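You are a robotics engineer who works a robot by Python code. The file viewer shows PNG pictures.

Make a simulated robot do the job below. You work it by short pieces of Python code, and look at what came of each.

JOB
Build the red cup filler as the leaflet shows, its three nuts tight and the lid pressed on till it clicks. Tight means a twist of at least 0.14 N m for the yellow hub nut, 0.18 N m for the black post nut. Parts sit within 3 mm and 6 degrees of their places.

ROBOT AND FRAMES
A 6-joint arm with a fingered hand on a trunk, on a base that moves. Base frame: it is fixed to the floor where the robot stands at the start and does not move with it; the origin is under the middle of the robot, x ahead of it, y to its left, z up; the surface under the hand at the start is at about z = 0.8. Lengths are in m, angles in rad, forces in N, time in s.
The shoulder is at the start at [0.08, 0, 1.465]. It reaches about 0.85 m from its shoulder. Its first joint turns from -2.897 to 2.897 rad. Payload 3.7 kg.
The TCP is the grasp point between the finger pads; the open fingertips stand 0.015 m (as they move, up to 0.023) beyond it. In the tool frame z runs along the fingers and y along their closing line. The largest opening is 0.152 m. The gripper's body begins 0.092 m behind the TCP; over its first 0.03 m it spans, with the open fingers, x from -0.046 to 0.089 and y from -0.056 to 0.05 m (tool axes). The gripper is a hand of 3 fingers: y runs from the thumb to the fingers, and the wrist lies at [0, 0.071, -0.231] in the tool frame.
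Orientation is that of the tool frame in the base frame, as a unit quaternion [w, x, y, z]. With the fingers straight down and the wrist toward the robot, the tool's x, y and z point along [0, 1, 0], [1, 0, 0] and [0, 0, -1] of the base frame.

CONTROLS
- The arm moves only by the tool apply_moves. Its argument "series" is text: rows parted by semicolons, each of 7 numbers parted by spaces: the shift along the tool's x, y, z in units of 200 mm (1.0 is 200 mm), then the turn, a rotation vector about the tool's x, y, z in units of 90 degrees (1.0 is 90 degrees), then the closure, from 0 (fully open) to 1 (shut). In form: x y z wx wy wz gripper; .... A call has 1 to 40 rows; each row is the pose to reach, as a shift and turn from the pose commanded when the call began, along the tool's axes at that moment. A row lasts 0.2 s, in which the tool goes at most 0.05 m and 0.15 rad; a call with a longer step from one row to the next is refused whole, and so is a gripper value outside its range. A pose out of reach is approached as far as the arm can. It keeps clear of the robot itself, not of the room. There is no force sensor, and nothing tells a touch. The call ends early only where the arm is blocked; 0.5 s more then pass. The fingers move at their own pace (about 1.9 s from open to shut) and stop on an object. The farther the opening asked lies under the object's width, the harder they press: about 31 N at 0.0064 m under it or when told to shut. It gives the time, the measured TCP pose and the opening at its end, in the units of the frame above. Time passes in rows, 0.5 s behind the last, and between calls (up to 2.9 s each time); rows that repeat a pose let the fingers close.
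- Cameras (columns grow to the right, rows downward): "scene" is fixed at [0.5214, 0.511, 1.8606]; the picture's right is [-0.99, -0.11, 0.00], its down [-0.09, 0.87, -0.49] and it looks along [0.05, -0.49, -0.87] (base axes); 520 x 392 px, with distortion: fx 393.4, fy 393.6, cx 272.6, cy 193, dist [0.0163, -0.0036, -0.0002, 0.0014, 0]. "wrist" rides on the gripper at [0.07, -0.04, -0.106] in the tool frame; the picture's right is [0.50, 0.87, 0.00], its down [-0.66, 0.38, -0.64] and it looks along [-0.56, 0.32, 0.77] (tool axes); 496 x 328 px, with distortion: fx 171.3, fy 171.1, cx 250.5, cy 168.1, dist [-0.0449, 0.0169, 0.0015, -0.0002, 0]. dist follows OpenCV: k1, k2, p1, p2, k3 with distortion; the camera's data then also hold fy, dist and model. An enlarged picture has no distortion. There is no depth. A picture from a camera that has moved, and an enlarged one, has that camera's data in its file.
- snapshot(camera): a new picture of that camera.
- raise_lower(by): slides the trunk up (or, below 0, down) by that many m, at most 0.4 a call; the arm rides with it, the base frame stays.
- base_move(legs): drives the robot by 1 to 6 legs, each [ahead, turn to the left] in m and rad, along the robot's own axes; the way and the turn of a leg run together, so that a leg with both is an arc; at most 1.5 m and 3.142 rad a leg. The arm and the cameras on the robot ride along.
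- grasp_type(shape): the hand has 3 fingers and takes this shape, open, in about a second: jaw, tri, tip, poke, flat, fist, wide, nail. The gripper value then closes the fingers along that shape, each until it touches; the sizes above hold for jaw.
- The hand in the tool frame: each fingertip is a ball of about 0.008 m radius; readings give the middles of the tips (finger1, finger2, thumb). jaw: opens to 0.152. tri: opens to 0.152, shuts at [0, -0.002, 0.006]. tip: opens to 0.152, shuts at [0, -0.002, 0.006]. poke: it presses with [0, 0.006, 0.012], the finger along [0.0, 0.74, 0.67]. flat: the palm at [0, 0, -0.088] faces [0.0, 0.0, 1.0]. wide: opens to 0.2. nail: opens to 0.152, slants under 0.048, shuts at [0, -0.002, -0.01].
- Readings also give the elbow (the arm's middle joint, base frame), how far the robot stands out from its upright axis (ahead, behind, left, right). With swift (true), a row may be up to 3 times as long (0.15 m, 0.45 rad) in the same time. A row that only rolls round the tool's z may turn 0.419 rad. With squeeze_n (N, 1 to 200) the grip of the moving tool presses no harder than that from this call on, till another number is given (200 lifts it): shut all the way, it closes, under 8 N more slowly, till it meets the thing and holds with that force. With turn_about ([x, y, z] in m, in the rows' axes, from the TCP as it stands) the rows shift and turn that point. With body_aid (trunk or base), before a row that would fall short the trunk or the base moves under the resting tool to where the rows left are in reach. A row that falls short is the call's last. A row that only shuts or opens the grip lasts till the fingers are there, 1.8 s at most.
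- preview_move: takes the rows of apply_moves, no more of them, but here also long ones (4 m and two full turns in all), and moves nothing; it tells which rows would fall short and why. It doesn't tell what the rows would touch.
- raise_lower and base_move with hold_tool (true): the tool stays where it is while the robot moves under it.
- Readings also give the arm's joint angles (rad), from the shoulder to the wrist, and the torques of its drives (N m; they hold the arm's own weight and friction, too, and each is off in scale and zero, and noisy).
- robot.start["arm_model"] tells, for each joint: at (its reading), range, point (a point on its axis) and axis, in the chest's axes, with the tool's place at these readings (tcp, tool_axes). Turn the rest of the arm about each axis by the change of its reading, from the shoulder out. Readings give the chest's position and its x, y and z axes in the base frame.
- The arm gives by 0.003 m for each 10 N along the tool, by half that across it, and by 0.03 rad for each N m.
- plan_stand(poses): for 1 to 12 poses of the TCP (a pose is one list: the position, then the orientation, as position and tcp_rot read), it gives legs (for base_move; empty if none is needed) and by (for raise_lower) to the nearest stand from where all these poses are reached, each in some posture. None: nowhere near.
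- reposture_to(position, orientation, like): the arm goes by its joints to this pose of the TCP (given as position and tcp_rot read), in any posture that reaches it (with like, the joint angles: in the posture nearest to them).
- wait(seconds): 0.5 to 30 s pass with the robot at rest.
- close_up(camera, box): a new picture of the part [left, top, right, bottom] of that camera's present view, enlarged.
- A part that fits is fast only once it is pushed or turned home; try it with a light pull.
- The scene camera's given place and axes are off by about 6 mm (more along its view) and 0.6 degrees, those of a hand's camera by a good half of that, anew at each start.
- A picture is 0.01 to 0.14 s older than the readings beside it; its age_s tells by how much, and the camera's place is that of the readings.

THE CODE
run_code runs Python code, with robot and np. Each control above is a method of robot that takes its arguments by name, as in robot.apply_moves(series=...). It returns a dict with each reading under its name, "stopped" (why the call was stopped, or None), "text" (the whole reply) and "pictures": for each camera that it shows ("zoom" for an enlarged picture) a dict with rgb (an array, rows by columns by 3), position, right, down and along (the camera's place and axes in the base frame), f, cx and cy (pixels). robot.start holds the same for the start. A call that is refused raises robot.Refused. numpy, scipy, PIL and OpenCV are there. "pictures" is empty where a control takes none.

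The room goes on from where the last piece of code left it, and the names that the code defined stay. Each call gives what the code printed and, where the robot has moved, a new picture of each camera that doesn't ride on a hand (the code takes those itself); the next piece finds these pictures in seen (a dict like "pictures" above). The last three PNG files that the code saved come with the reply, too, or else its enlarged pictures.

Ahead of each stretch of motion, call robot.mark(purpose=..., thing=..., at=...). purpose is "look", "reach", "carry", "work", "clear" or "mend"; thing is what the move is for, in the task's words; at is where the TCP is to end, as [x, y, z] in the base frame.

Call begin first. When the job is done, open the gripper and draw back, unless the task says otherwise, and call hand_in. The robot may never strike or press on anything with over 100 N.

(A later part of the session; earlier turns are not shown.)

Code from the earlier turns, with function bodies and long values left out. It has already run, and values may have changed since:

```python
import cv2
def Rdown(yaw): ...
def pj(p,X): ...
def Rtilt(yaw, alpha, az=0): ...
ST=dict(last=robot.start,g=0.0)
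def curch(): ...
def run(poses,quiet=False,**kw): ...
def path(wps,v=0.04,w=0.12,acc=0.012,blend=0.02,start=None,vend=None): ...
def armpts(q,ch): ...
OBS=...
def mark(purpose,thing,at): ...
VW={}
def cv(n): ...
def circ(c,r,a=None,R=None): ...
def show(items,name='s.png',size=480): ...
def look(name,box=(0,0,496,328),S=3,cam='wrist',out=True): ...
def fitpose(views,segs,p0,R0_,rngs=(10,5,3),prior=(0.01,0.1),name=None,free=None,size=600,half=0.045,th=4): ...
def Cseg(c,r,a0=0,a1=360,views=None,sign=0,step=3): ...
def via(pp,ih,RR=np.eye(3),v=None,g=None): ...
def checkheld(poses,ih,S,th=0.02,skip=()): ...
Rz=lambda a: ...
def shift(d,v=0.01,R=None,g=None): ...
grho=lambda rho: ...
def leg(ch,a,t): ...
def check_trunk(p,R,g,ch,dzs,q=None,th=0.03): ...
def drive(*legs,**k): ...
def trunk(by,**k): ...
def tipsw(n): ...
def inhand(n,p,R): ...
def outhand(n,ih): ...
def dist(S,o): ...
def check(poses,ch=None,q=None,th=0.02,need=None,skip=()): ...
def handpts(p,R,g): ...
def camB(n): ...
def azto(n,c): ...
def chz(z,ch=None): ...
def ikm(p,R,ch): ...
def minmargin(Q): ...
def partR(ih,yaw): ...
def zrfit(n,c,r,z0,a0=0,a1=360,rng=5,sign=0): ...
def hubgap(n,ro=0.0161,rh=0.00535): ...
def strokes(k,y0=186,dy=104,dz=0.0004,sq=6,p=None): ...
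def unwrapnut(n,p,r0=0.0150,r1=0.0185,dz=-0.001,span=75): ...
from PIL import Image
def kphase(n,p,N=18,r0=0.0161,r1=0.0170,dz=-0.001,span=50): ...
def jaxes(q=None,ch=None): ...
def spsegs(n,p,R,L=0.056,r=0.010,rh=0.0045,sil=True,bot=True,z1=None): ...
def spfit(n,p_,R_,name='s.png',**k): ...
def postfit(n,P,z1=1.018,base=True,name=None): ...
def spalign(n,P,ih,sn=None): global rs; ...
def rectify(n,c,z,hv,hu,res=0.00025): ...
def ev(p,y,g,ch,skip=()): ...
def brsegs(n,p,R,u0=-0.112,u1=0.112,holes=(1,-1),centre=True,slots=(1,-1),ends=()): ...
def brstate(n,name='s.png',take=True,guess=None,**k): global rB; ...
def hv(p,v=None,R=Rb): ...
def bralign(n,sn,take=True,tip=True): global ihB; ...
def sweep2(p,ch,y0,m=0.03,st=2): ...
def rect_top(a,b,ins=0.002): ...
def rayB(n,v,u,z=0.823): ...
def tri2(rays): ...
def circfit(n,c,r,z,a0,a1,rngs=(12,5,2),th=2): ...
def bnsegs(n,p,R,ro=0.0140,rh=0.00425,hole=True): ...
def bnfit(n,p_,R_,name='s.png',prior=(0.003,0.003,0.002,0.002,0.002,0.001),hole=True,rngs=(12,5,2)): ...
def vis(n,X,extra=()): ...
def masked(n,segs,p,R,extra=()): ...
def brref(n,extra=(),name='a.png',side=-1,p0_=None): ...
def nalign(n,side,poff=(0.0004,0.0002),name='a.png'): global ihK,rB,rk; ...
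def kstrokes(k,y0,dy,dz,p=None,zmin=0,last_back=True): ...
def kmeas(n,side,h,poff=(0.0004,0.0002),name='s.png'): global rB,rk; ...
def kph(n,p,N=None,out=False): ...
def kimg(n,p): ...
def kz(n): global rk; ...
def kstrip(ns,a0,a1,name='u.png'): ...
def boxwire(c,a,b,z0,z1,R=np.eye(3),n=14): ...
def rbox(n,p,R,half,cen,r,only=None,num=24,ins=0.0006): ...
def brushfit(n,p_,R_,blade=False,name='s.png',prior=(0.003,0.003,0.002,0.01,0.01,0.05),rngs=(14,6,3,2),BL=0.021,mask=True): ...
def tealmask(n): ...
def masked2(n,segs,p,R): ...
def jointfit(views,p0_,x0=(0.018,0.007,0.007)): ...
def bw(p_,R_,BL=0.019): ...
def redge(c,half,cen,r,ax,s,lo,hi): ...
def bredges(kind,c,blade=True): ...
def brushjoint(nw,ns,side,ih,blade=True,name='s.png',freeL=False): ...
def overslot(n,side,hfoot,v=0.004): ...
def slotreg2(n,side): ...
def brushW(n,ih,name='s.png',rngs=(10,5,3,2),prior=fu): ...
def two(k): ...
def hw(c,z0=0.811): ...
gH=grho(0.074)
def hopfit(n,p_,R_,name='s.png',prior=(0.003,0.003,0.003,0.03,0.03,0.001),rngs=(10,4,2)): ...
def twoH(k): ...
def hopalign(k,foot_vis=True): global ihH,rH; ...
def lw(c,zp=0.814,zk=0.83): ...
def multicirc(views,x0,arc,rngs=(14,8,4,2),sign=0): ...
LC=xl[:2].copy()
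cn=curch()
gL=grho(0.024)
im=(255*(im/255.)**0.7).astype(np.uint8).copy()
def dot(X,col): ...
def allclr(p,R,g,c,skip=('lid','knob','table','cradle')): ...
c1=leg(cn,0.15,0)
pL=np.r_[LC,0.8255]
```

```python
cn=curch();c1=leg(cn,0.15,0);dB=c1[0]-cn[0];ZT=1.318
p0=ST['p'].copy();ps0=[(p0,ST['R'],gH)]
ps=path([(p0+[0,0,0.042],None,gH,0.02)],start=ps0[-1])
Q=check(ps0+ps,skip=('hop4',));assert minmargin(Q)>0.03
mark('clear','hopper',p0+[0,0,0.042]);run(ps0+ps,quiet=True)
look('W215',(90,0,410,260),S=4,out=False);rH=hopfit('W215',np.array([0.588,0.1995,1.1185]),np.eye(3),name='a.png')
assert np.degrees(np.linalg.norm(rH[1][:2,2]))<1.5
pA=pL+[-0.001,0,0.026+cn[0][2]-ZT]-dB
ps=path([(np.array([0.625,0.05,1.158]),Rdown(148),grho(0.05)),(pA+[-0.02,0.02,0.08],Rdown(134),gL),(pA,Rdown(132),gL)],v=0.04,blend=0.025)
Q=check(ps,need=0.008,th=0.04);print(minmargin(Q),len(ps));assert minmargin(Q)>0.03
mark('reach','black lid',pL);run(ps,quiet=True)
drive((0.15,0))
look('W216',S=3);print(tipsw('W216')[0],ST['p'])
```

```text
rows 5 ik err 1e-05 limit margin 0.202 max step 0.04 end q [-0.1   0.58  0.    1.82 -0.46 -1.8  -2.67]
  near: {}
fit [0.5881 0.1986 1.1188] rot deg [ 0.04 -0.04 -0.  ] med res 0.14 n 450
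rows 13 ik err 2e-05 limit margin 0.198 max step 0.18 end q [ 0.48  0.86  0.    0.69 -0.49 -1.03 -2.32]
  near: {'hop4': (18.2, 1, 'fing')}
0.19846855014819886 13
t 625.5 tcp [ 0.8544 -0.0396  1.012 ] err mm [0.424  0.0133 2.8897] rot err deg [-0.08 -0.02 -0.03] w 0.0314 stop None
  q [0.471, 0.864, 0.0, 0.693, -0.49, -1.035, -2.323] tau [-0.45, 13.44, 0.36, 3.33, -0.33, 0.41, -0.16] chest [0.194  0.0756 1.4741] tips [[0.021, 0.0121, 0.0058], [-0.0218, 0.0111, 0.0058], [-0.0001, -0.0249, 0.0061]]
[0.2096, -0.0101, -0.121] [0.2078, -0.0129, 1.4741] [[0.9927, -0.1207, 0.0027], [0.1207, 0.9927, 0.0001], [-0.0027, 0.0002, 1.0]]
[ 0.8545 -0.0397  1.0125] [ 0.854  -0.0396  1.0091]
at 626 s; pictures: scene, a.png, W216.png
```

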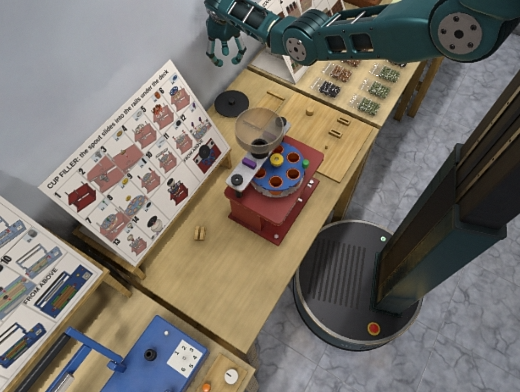

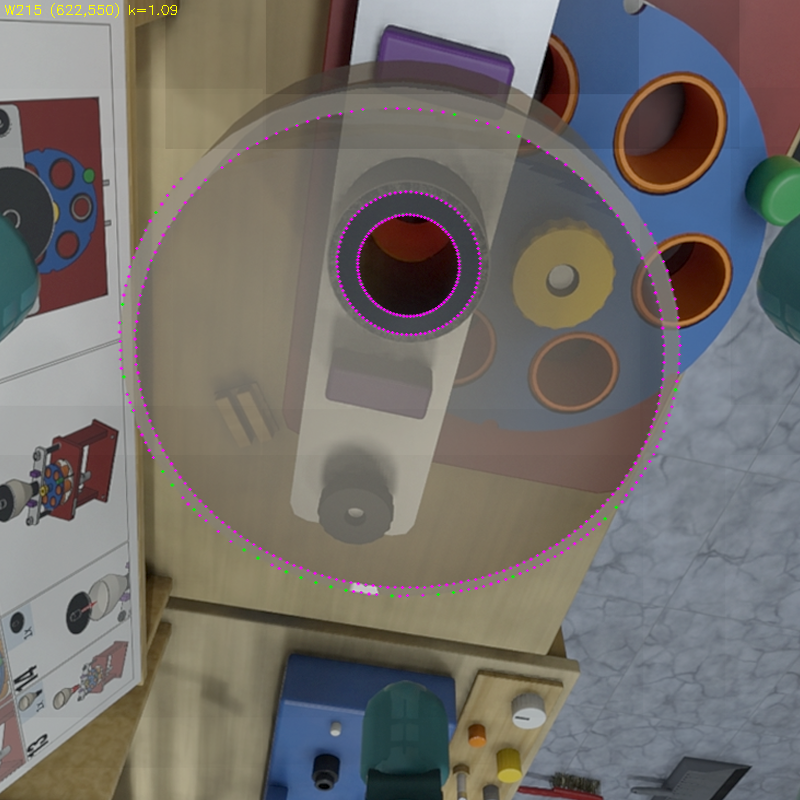

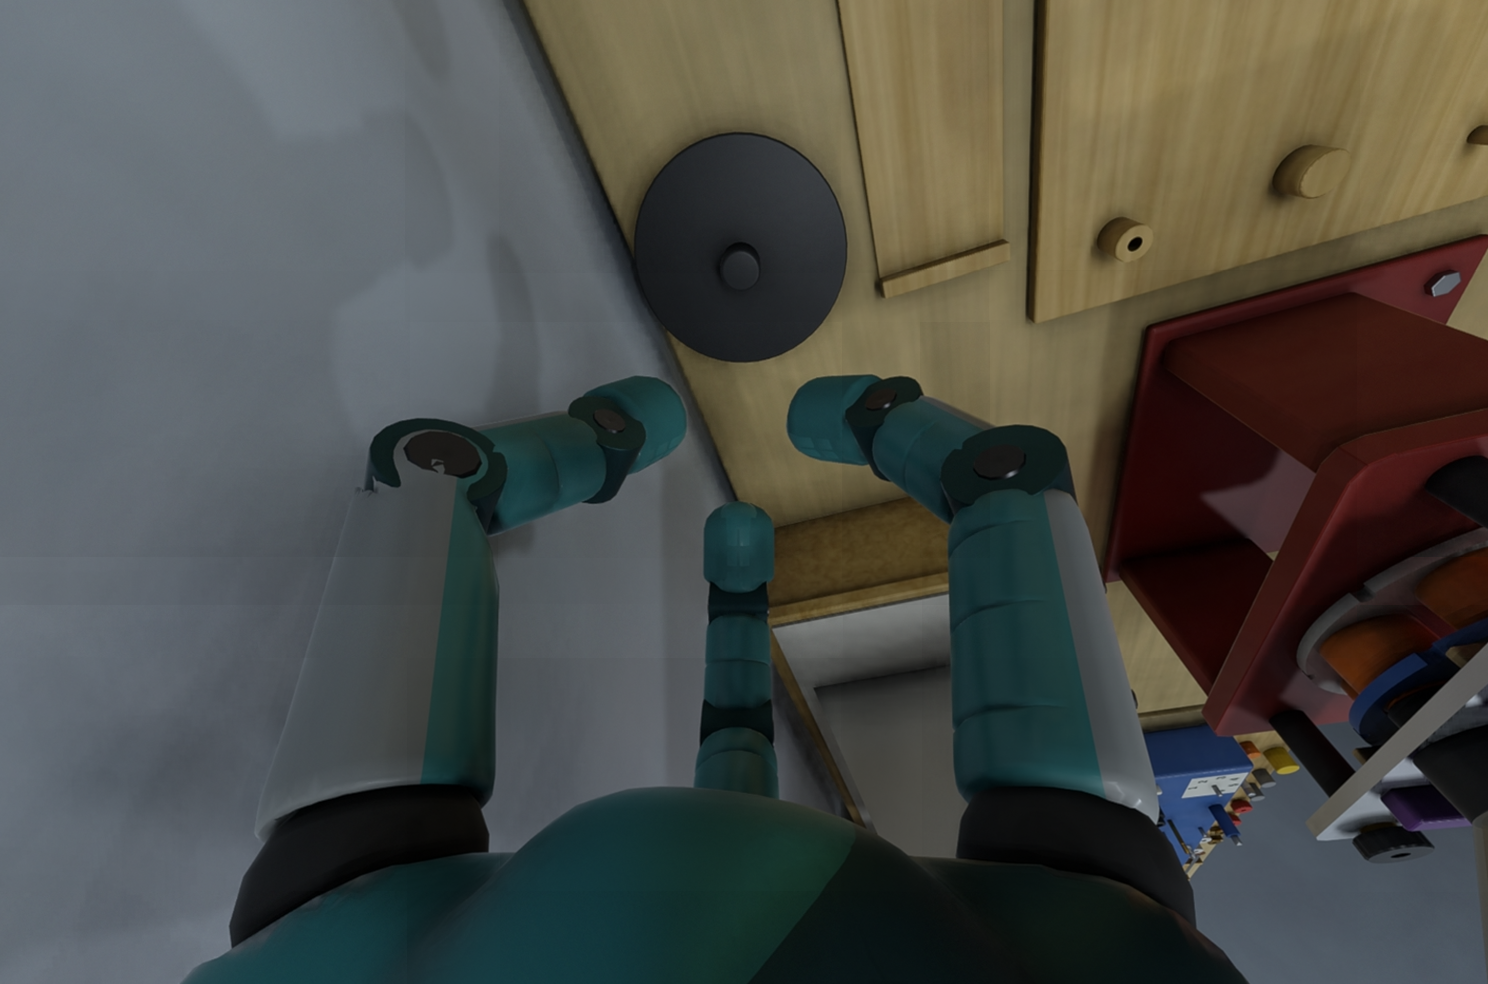

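```python
def lidsegs(n,p,R,knob=True):
    d=R.T@(camB(n)-p);az=np.degrees(np.arctan2(d[1],d[0]))
    # plate: rounded edge, silhouette taken on a circle just inside/below the corner
    sg=[Cseg([0,0,-0.0006],LR,az+80,az+280,step=2,sign=1)]
    if knob: sg+=[Cseg([0,0,0],0.011,az-60,az+60,step=4,sign=1)]
    return sg
LR=0.0595
look('W216b',(190,30,300,140),S=6,out=False)
print(circfit('W216b',LC,0.0595,0.8093,0,360,rngs=(10,4,2)))
dz=ZT-curch()[0][2];check_trunk(ST['p'],ST['R'],gL,curch(),np.linspace(0,dz,10),th=0.04)
trunk(dz)
look('W217',(100,0,400,230),S=5);look('S217',(200,30,380,170),S=5,cam='scene');print(tipsw('W217')[0])
```

```text
(array([ 0.857 , -0.0388,  0.06  ]), 118)
  trunk: {'wall': (np.float64(0.0153), np.float64(0.0), 'palm'), 'hop4': (np.float64(0.0275), np.float64(-0.156), 'arm'), 'knob': (np.float64(0.0151), np.float64(-0.156), 'fing'), 'nR': (np.float64(0.0232), np.float64(-0.156), 'arm'), 'table': (np.float64(0.0367), np.float64(-0.156), 'fing'), 'postR': (np.float64(0.0312), np.float64(-0.156), 'arm'), 'lid': (np.float64(0.0272), np.float64(-0.156), 'fing'), 'bridge': (np.float64(0.0267), np.float64(-0.156), 'arm')}
t 627.9 tcp [ 0.8568 -0.0384  0.8552] err mm [2.8322 1.2383 1.4897] rot err deg [-0.05  0.14 -0.03] w 0.0314 stop None
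  q [0.471, 0.866, 0.0, 0.693, -0.49, -1.037, -2.323] tau [-0.03, 14.14, 0.12, 3.42, -0.49, 0.49, -0.11] chest [0.197  0.0771 1.3187] tips [[0.021, 0.0121, 0.0058], [-0.0218, 0.0111, 0.0058], [-0.0001, -0.0249, 0.0061]]
[ 0.8575 -0.0386  0.8552]
at 628 s; pictures: scene, W217.png, S217.png
```

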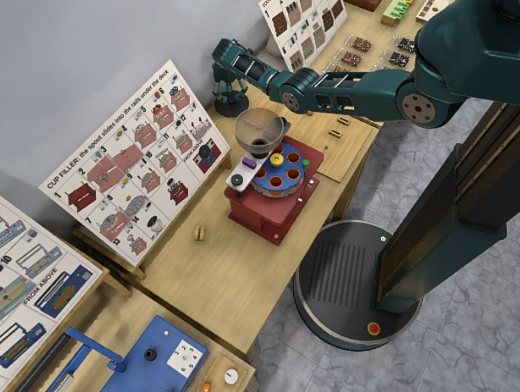

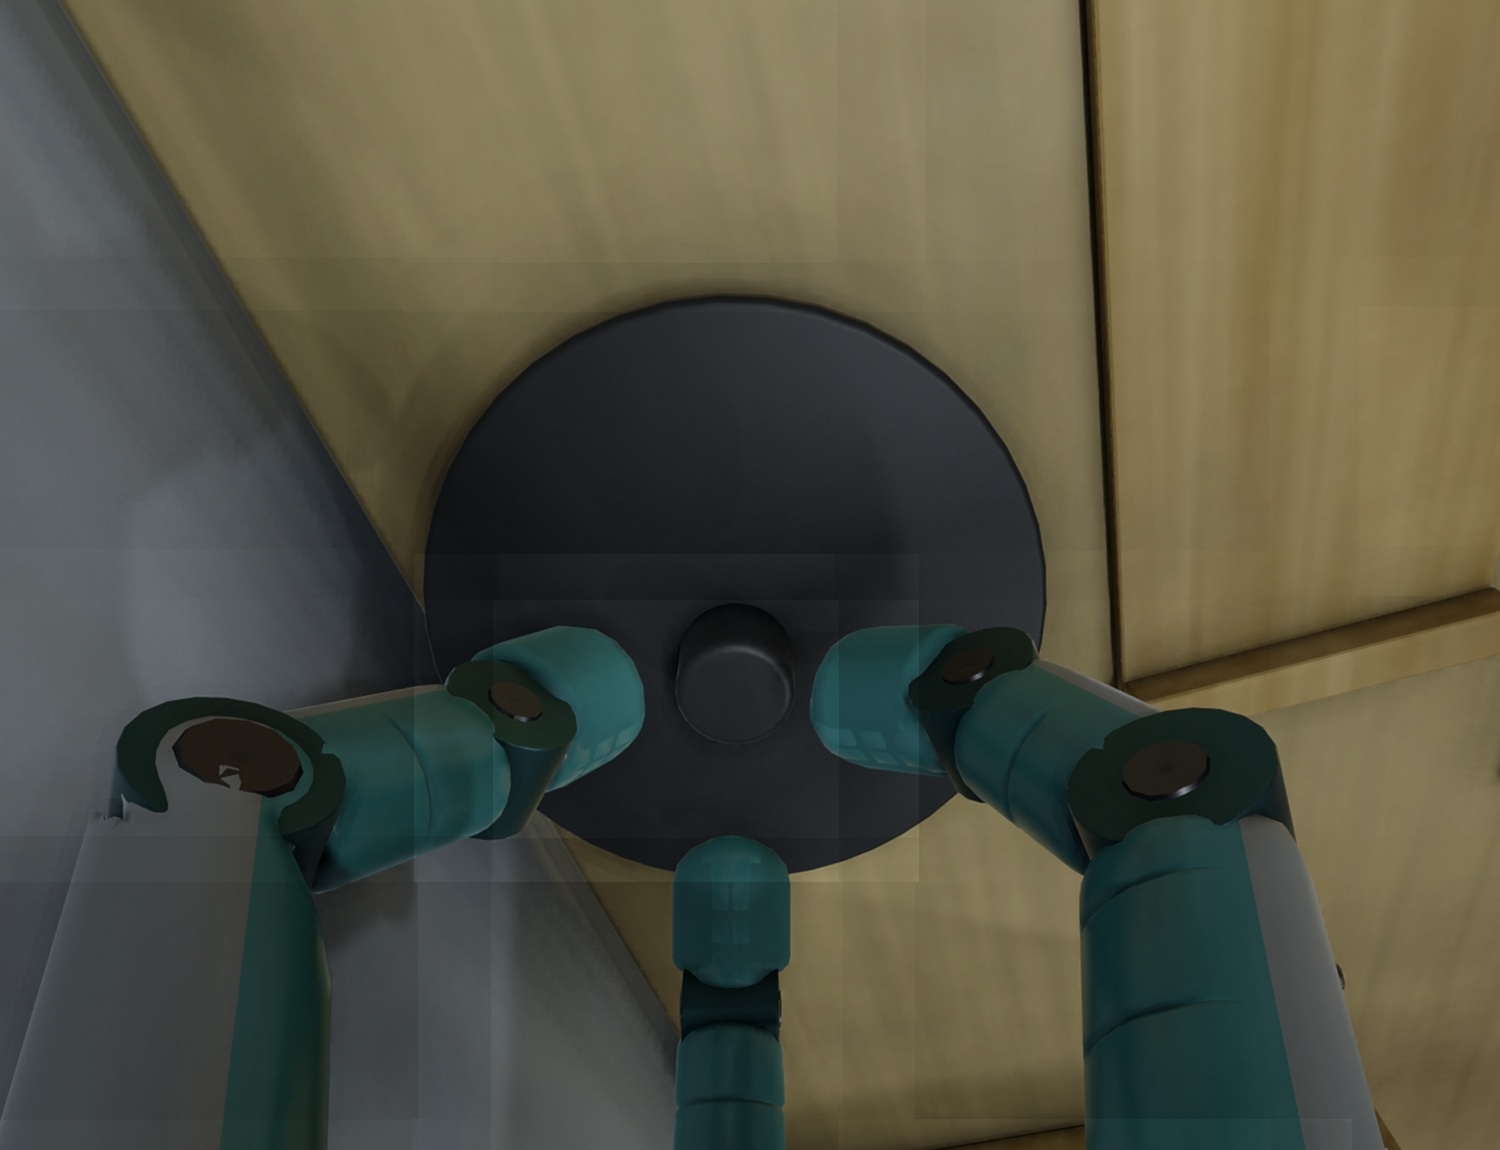

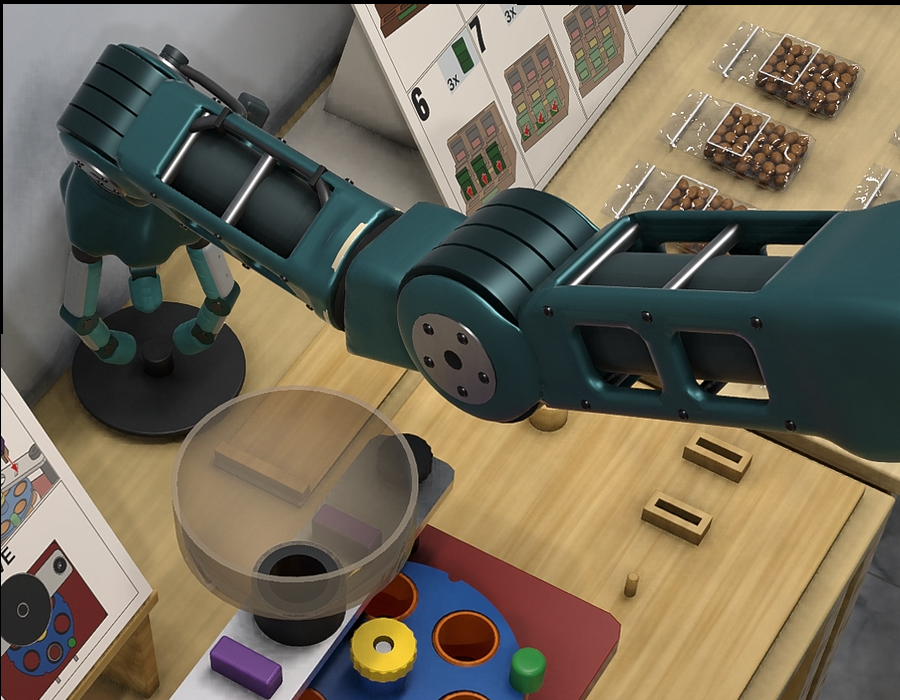

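```python
def torus_sil(c,Rr,rt,zu,zl,a0,a1,step=2,sign=0):
    X=[];N=[]
    for a in np.radians(np.arange(a0,a1,step)):
        e=np.array([np.cos(a),np.sin(a),0]);q=(Rr-rt)*e+[0,0,zu];d=c-q;n=d[2]*e-(d@e)*np.array([0,0,1.]);n/=np.linalg.norm(n);n*=np.sign(n@e)
        X.append((Rr-rt)*e+[0,0,zu if n[2]>0 else zl]+rt*n);N.append(n)
    return (np.array(X),np.array(N),None,sign)
def lidfit(n,p_,R_,name='s.png',prior=(0.003,0.003,0.003,0.005,0.005,0.001),rngs=(12,5,2),knob=True,sign=0):
    c=R_.T@(camB(n)-p_);az=np.degrees(np.arctan2(c[1],c[0]))
    sg=[torus_sil(c,0.060,0.0013,-0.0013,-0.0027,az-180,az+180,sign=sign)]
    if knob: sg+=[Cseg([0,0,0],0.011,az-40,az+40,step=4,sign=1)]
    if VW[n]['cam']=='wrist': sg=masked2(n,sg,p_,R_)
    return fitpose([n],sg,p_,R_,rngs=rngs,prior=prior,th=2,name=name,half=0.085,size=800)
rL=lidfit('W217',np.r_[0.8573,-0.0388,0.8100],np.eye(3),name='a.png')
print('knob top',zrfit('W217',rL[0][:2],0.0105,rL[0][2]+0.0155,azto('W217',rL[0])+120 if False else 72-60,72+60,rng=6))
tp,tR=tipsw('W217');d=rL[0]+[0,0,0.0160]-tp-tR@np.array([-0.0007,0,0]);print(d)
ps=path([shift([d[0],d[1],-0.012],0.012),shift(d,0.008)],blend=0.004);Q=check(ps,th=0.03);print(minmargin(Q));assert Q[-1][3]>0.3
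run(ps)
look('W218',(100,0,400,230),S=5,out=False);rL=lidfit('W218',*rL);print(inhand('W218',*rL)[0])
```

```text
fit [ 0.8572 -0.0385  0.8106] rot deg [-0.11  0.06  0.  ] med res 0.25 n 146
knob top (np.float64(0.825), np.float64(0.0112), np.float64(0.33), 26)
[-0.0008 -0.0004 -0.0286]
rows 4 ik err 0.0 limit margin 0.499 max step 0.06 end q [ 0.48  0.89  0.    0.53 -0.53 -0.91 -2.25]
  near: {'table': (8.8, 3, 'fing'), 'postR': (27.7, 0, 'arm'), 'wall': (15.8, 0, 'palm'), 'lid': (-0.7, 3, 'fing'), 'knob': (2.5, 3, 'fing'), 'bridge': (21.9, 1, 'arm'), 'cradle': (25.2, 3, 'fing'), 'nR': (19.5, 0, 'arm'), 'hop4': (26.7, 2, 'arm')}
0.49929507699595743
t 629.0 tcp [ 0.8569 -0.0386  0.8264] err mm [3.6813 1.4497 1.3344] rot err deg [-0.15  0.08 -0.03] w 0.0314 stop None
  q [0.473, 0.908, 0.0, 0.494, -0.543, -0.899, -2.229] tau [-0.36, 13.5, 0.29, 3.0, -0.33, 0.4, -0.16] chest [0.1973 0.077  1.3189] tips [[0.021, 0.0121, 0.0058], [-0.0218, 0.0111, 0.0058], [-0.0001, -0.0249, 0.0061]]
fit [ 0.8575 -0.0383  0.8101] rot deg [-0.33  0.03 -0.  ] med res 0.23 n 137
[-0.0009 -0.0002  0.0163]
at 629 s; pictures: scene, a.png, s.png
```

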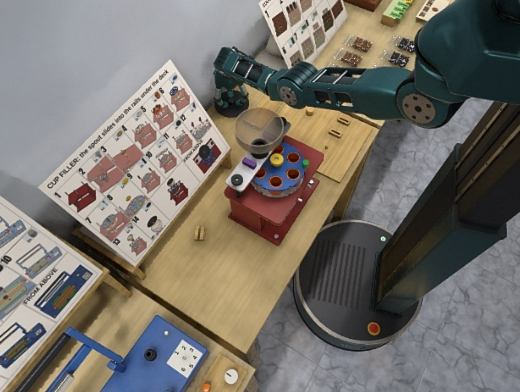

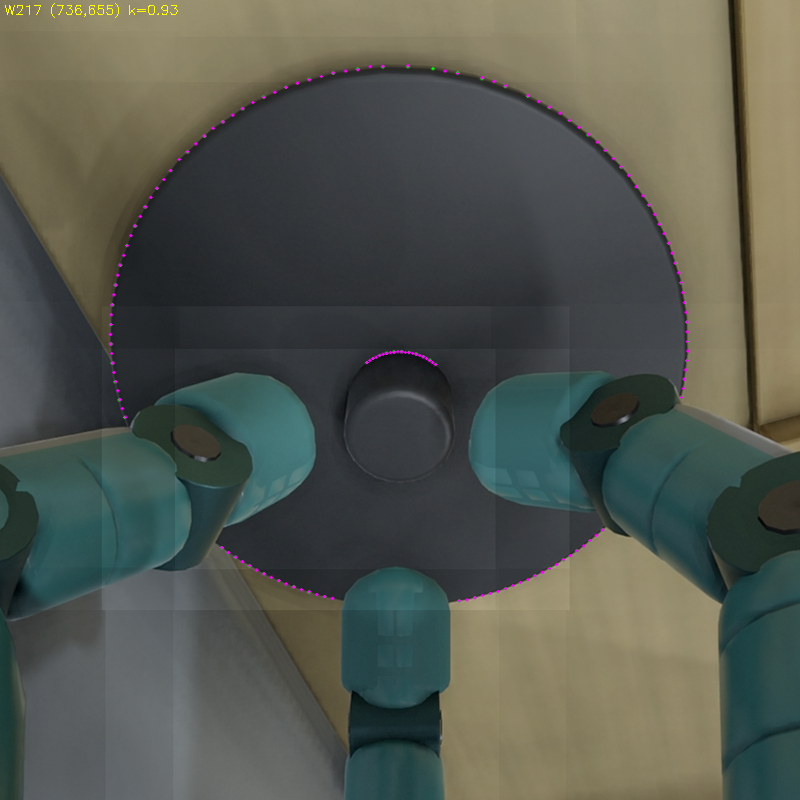

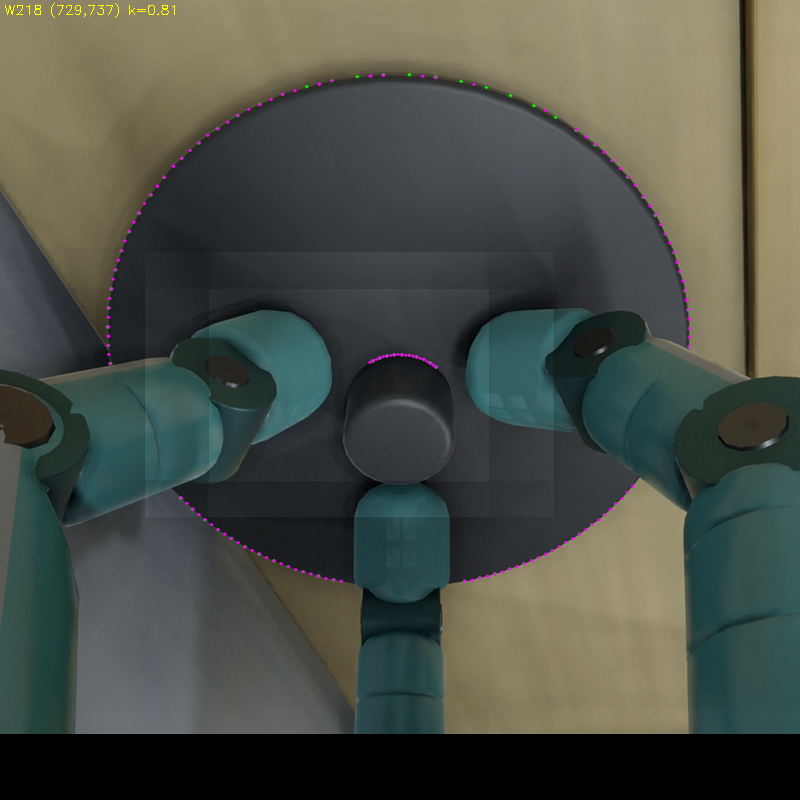

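```python
pg=ST['p'].copy();Rg=ST['R'];fl=(0.003,0.003,0.003,0.03,0.03,0.001)
run([(pg,Rg,grho(0.0195)),(pg,Rg,0.97),(pg,Rg,0.97),(pg,Rg,0.97)],squeeze_n=12)
look('W219',(100,0,400,230),S=5,out=False);rL=lidfit('W219',*rL,prior=fl,name=None);ihL=inhand('W219',*rL);print(ihL[0])
assert np.degrees(np.linalg.norm(rL[1][:2,2]))<3
mark('carry','black lid',(0.588,0.2,1.139))
run([(pg,Rg,0.97)]+path([shift([-0.001,0,0.015])],v=0.006))
look('W220',(100,0,400,230),S=5,out=False);rL=lidfit('W220',*outhand('W220',ihL),prior=fl);ihL=inhand('W220',*rL);print(ihL[0])
```

```text
t 630.4 tcp [ 0.8564 -0.0382  0.8268] err mm [3.157  1.8682 1.7344] rot err deg [-0.21  0.17 -0.03] w 0.0258 stop None
  q [0.473, 0.913, 0.0, 0.478, -0.548, -0.89, -2.222] tau [0.16, 14.1, -0.27, 3.68, -0.39, 0.33, -0.12] chest [0.1973 0.0771 1.3189] tips [[0.013, 0.0087, 0.0041], [-0.0139, 0.008, 0.0043], [-0.0004, -0.0181, 0.0049]]
fit [ 0.8584 -0.0393  0.811 ] rot deg [-0.11  0.1  -0.  ] med res 0.19 n 133
[-0.0011 -0.0014  0.0148]
t 631.6 tcp [ 0.8548 -0.0386  0.8418] err mm [2.579  1.4682 1.7344] rot err deg [-0.21  0.17 -0.03] w 0.0258 stop None
  q [0.475, 0.869, 0.0, 0.63, -0.506, -0.983, -2.293] tau [0.37, 13.46, 0.34, 3.57, -0.38, 0.31, -0.14] chest [0.1974 0.0771 1.3189] tips [[0.013, 0.0087, 0.0041], [-0.0139, 0.008, 0.0043], [-0.0004, -0.0181, 0.0049]]
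fit [ 0.8567 -0.0401  0.8262] rot deg [0.01 0.15 0.01] med res 0.26 n 133
[-0.0011 -0.0014  0.0149]
at 632 s; pictures: scene, s.png
```

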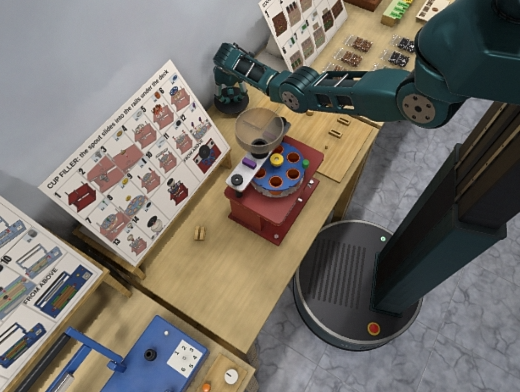

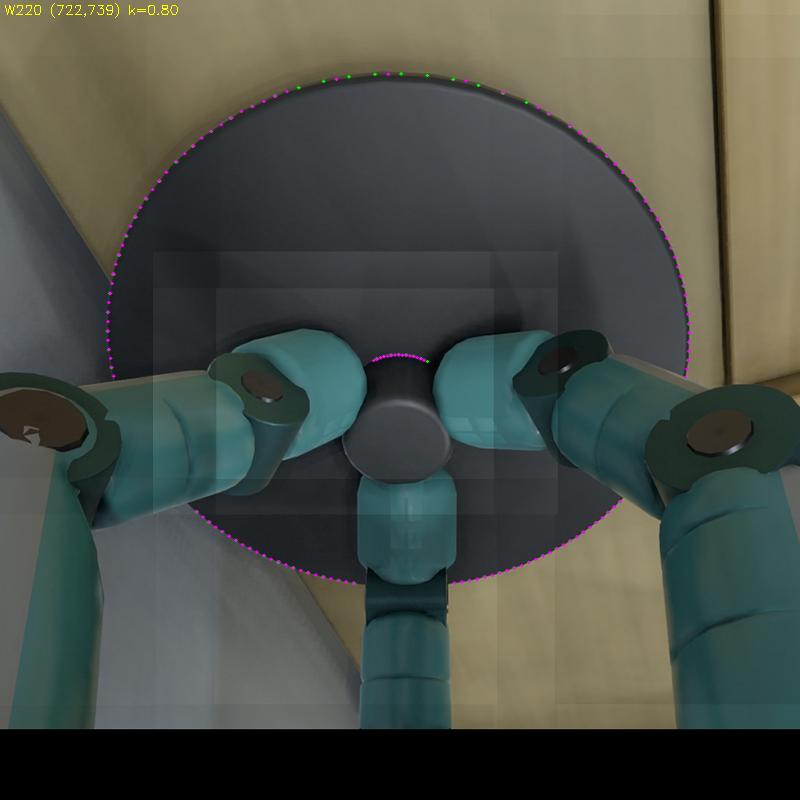

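```python
trunk(1.4755-curch()[0][2]);drive((-0.15,0))
look('W221',(100,0,400,230),S=5,out=False);rL=lidfit('W221',*outhand('W221',ihL),prior=fl,name=None);ihL=inhand('W221',*rL);print(ihL[0])
ST['p']=tipsw('W221')[0]-[0,0,0.001]
HL=[(r*np.cos(a),r*np.sin(a),z,0.003) for r,z in ((0.057,-0.002),(0.052,-0.007),(0.03,-0.007)) for a in np.radians(np.arange(0,360,15))]
HR=np.array([0.588,0.1993,1.1188]);tp,tR,_=via(HR+[0,0,0.010+0.010],ihL,partR(ihL,158))
ps=path([(np.array([0.66,-0.04,1.13]),Rdown(134),None),(np.array([0.615,0.07,1.172]),Rdown(146),None),(tp+[0.001,-0.015,0.018],Rz(-2)@tR,None),(tp,tR,None,0.012)],v=0.04,acc=0.009,blend=0.02)
Q=check([(p,R,grho(0.017)) for p,R,g in ps],skip=('lid','knob'),need=0.003,th=0.03);checkheld(ps,ihL,HL,skip=('lid','knob'),th=0.03);print(minmargin(Q),len(ps));assert minmargin(Q)>0.02
run(ps)
def twoL(k): look('W%d'%k,(100,0,400,230),S=5,out=False);look('S%d'%k,(222,92,298,183),S=6,cam='scene',out=False)
twoL(222);rL=lidfit('W222',*outhand('W222',ihL),prior=fl,name='a.png');ihL=inhand('W222',*rL);print(ihL[0]);show([('S222',HR-[0,0,0.03],0.09)],'s.png',size=900)
```

```text
t 634.0 tcp [ 0.8565 -0.0394  0.9977] err mm [4.2981 0.6112 1.1344] rot err deg [-0.21  0.17 -0.03] w 0.0258 stop None
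  q [0.475, 0.873, 0.0, 0.625, -0.508, -0.981, -2.292] tau [-0.05, 12.76, 0.26, 3.17, -0.32, 0.3, -0.15] chest [0.1981 0.0769 1.4754] tips [[0.013, 0.0087, 0.0041], [-0.0139, 0.008, 0.0043], [-0.0004, -0.0181, 0.0049]]
t 636.1 tcp [ 0.7109 -0.0857  0.9973] err mm [3.8736 1.645  1.2806] rot err deg [-0.21  0.19 -0.02] w 0.0254 stop None
  q [0.475, 0.869, 0.0, 0.634, -0.506, -0.986, -2.293] tau [-0.31, 13.26, 0.19, 3.55, -0.47, 0.5, -0.07] chest [0.0528 0.0297 1.4747] tips [[0.013, 0.0087, 0.0041], [-0.0126, 0.0079, 0.0037], [-0.0004, -0.0181, 0.0049]]
[0.0638, 0.0042, -0.122] [0.0604, 0.0048, 1.4747] [[0.9927, -0.1207, 0.0], [0.1207, 0.9927, 0.0001], [0.0, -0.0001, 1.0]]
fit [ 0.7127 -0.087   0.982 ] rot deg [ 0.27  0.04 -0.02] med res 0.24 n 142
[-0.001  -0.0017  0.015 ]
rows 16 ik err 1e-05 limit margin 0.125 max step 0.17 end q [-0.1   0.61  0.    1.79 -0.5  -1.83 -2.62]
  near: {'hop4': (19.0, 15, 'fing')}
  held near: {'hop4': (np.float64(9.8), 15)}
0.12500191169108987 16
t 639.9 tcp [0.586  0.2005 1.1554] err mm [-0.0923  1.437   1.6208] rot err deg [-0.08  0.47 -0.09] w 0.0254 stop None
  q [-0.105, 0.62, 0.0, 1.778, -0.501, -1.838, -2.616] tau [0.2, 10.45, 0.27, 2.51, -0.26, 0.59, -0.12] chest [0.053  0.0299 1.4747] tips [[0.013, 0.0087, 0.0041], [-0.0126, 0.0079, 0.0037], [-0.0004, -0.0181, 0.0049]]
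fit [0.589  0.2004 1.1403] rot deg [ 0.19  0.48 25.96] med res 0.29 n 136
[-0.001  -0.0018  0.015 ]
at 640 s; pictures: scene, a.png, s.png
```

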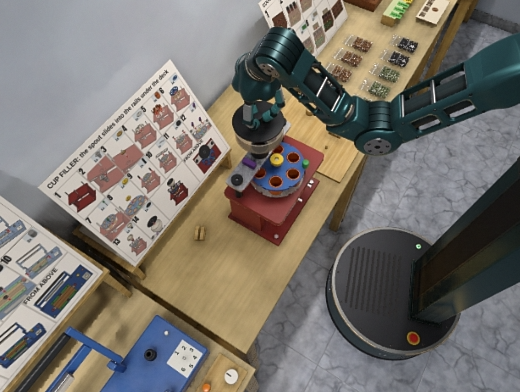

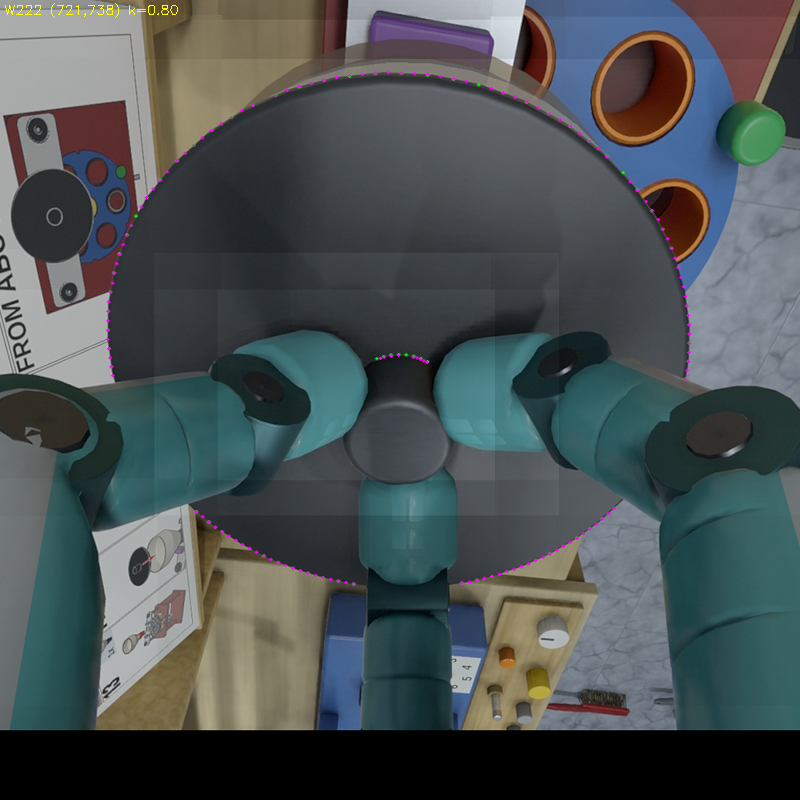

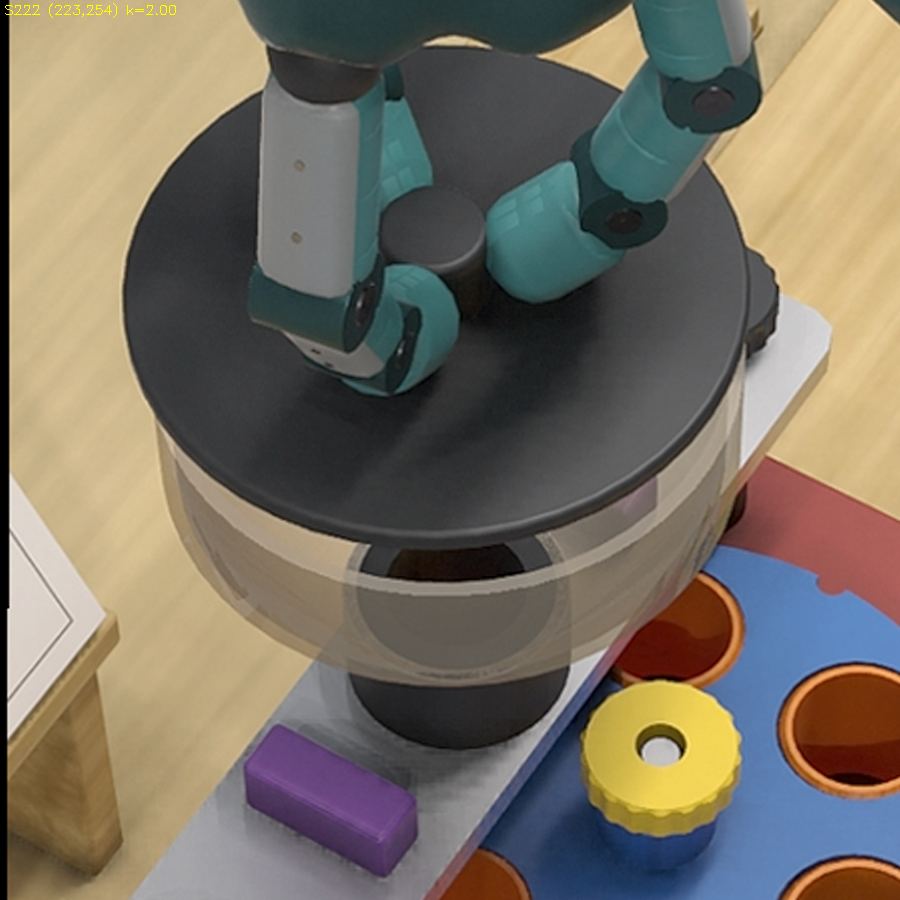

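```python
print(fl, HR, ihL, rL)
from PIL import Image
for n in ['W222','S222']:
    Image.fromarray(VW[n]['rgb']).save(n+'b.png'); print(VW[n]['rgb'].shape, camB(n))
```

```text
(0.003, 0.003, 0.003, 0.03, 0.03, 0.001) [0.588  0.1993 1.1188] (array([-0.001 , -0.0018,  0.015 ]), array([[-0.7439, -0.6682,  0.0012],
       [-0.6682,  0.7439, -0.0074],
       [ 0.004 , -0.0063, -1.    ]])) (array([0.589 , 0.2004, 1.1403]), array([[ 0.899 , -0.4378,  0.0088],
       [ 0.4378,  0.8991, -0.0013],
       [-0.0073,  0.005 ,  1.    ]]))
(1150, 1500, 3) [0.5963 0.1209 1.2637]
(546, 456, 3) [0.2664 0.6783 1.8527]
at 640 s; pictures: W222b.png, S222b.png
```

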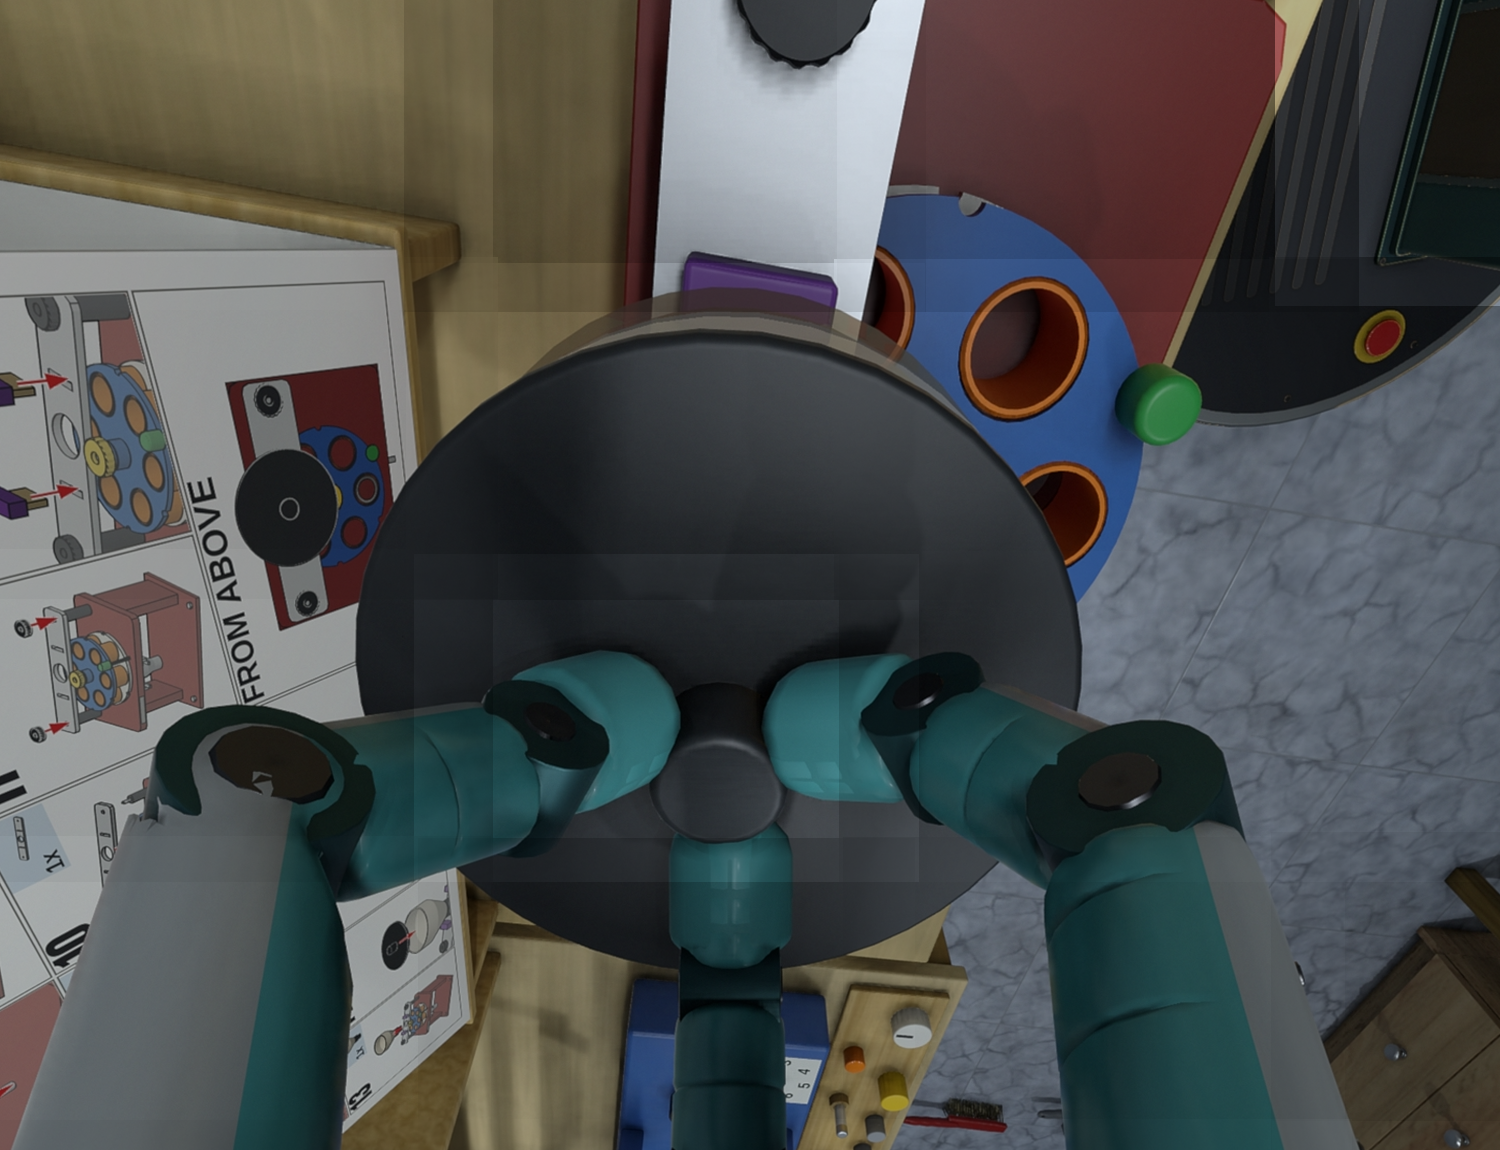

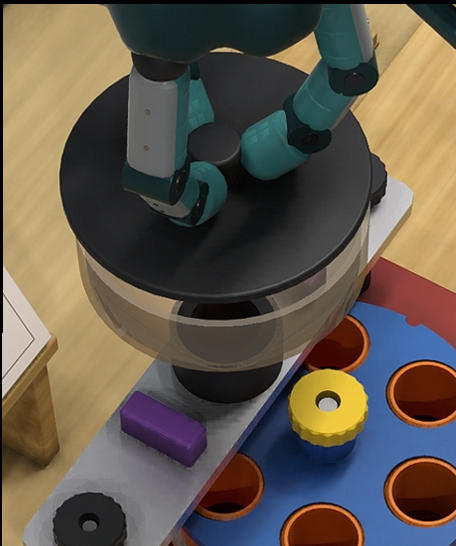

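```python
rLs=lidfit('S222',rL[0],rL[1],knob=False,prior=(0.01,0.01,0.001,0.002,0.002,0.001),rngs=(16,6,2),name='s1.png')
dS=rLs[0]-rL[0];print('scene offset',dS)
show([('W222',HR+[0,-0.04,0],0.05,[circ(HR,0.0578),circ(HR,0.0548)]),('S222',HR+dS,0.07,[circ(HR+dS,0.0578),circ(HR+dS,0.0548)])],'s2.png',size=900)
```

```text
fit [0.5898 0.1992 1.1399] rot deg [-0.08  0.52 25.96] med res 0.13 n 156
scene offset [ 0.0008 -0.0011 -0.0004]
at 640 s; pictures: s1.png, s2.png
```

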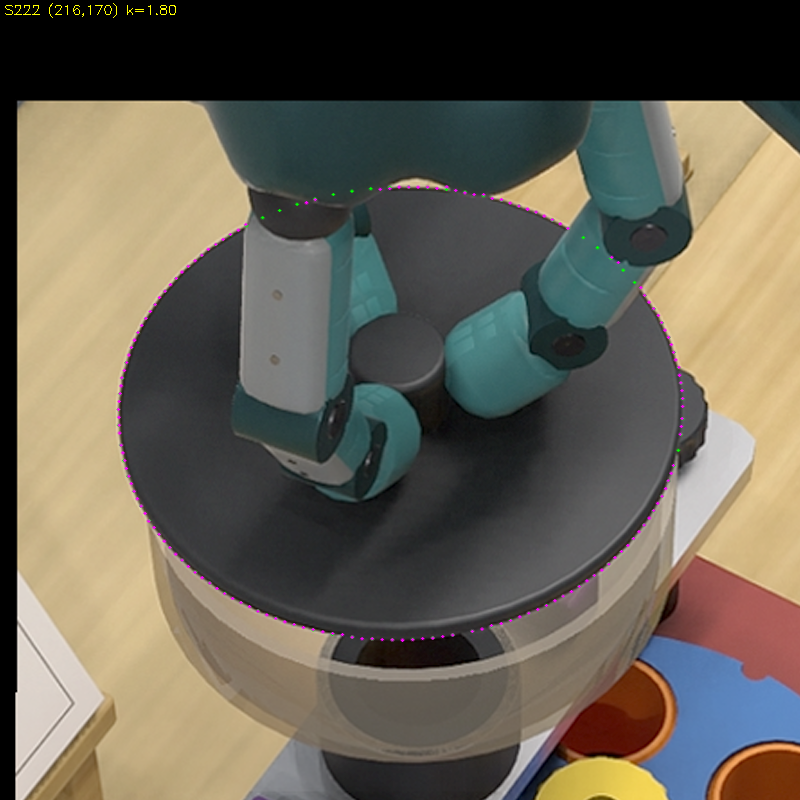

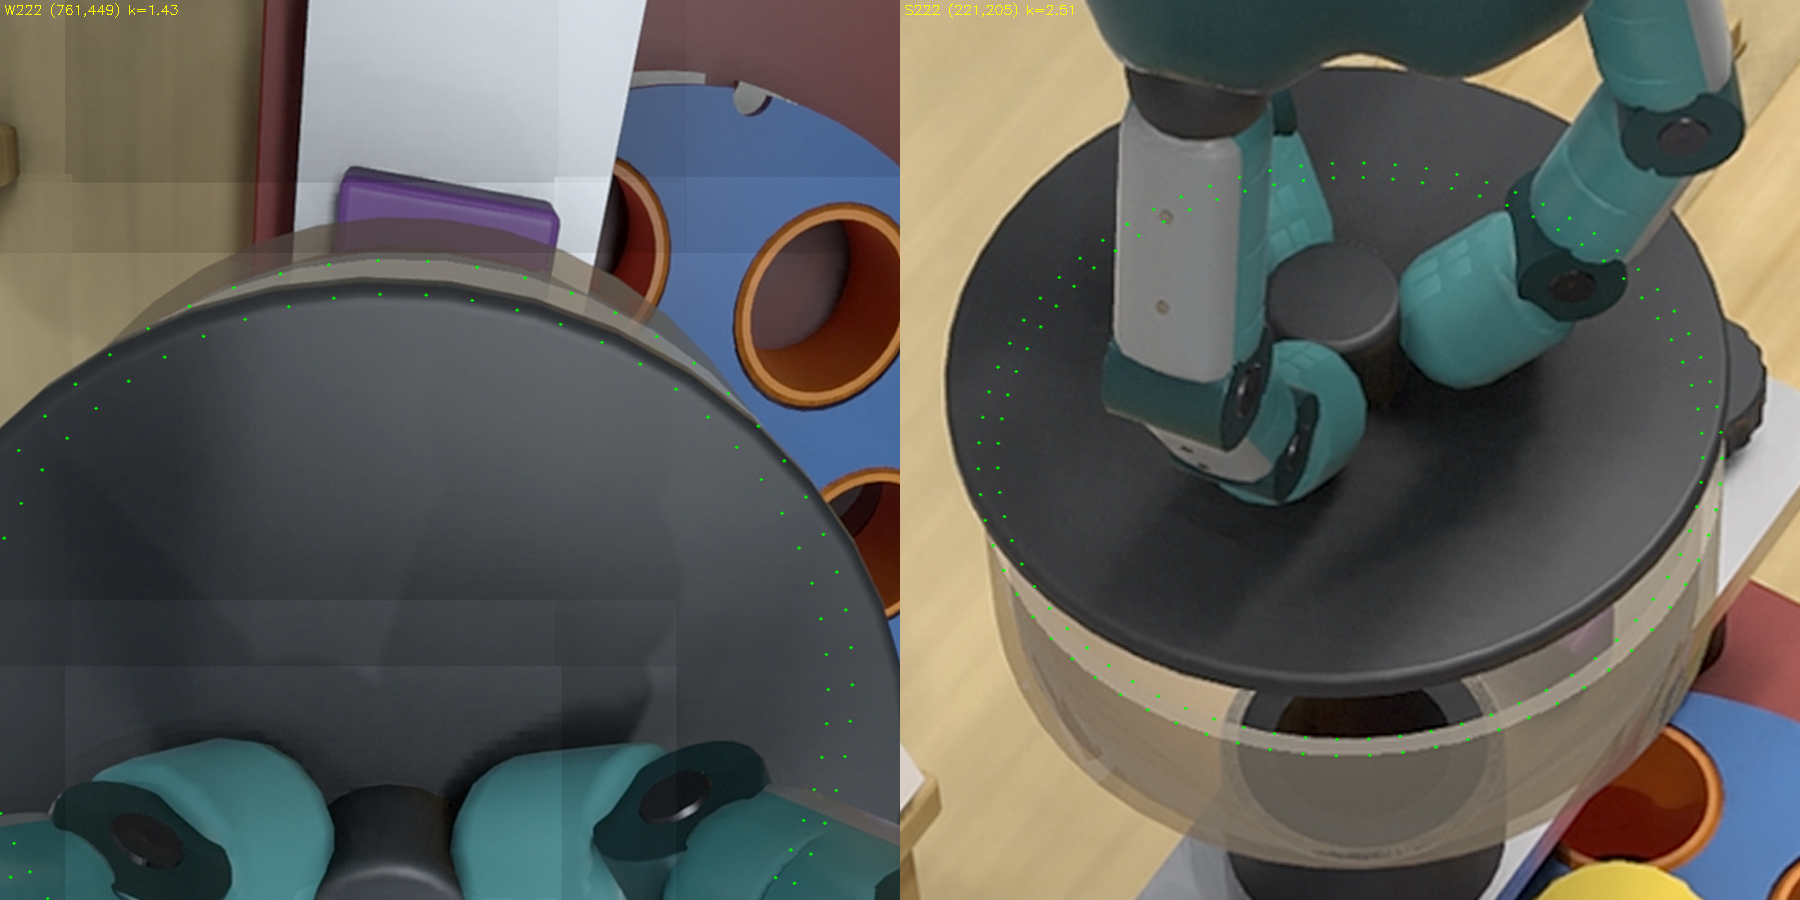

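```python
def azc(n,c): d=camB(n)-c;return np.degrees(np.arctan2(d[1],d[0]))
a=azc('S222',HR);print(a)
hs=fitpose(['S222'],[Cseg([0,0,0],0.0578,a-80,a+80,step=2),Cseg([0,0,0],0.0548,a-65,a+65,step=2)],HR+dS,np.eye(3),rngs=(3,2),prior=(0.003,0.003,0.0001,0.001,0.001,0.001),th=2,name='s1.png',half=0.07,size=800)
print('scene: rim - lid',(hs[0]-rLs[0])*1000)
a=azc('W222',HR);print(a)
hw=fitpose(['W222'],[Cseg([0,0,0],0.0578,a-32,a+32,step=1)],HR,np.eye(3),rngs=(4,2),prior=(0.003,0.003,0.0001,0.001,0.001,0.001),th=2,name='s2.png',half=0.08,size=1000)
print('wrist: rim - lid',(hw[0]-rL[0])*1000)
```

```text
123.87066393283762
fit [0.5886 0.1981 1.1184] rot deg [ 0.01  0.01 -0.  ] med res 0.16 n 126
scene: rim - lid [ -1.1278  -1.1649 -21.5079]
-83.93463042664943
fit [0.5877 0.1992 1.1188] rot deg [-0.  0.  0.] med res 0.24 n 60
wrist: rim - lid [ -1.2602  -1.1801 -21.5134]
at 640 s; pictures: s1.png, s2.png
```

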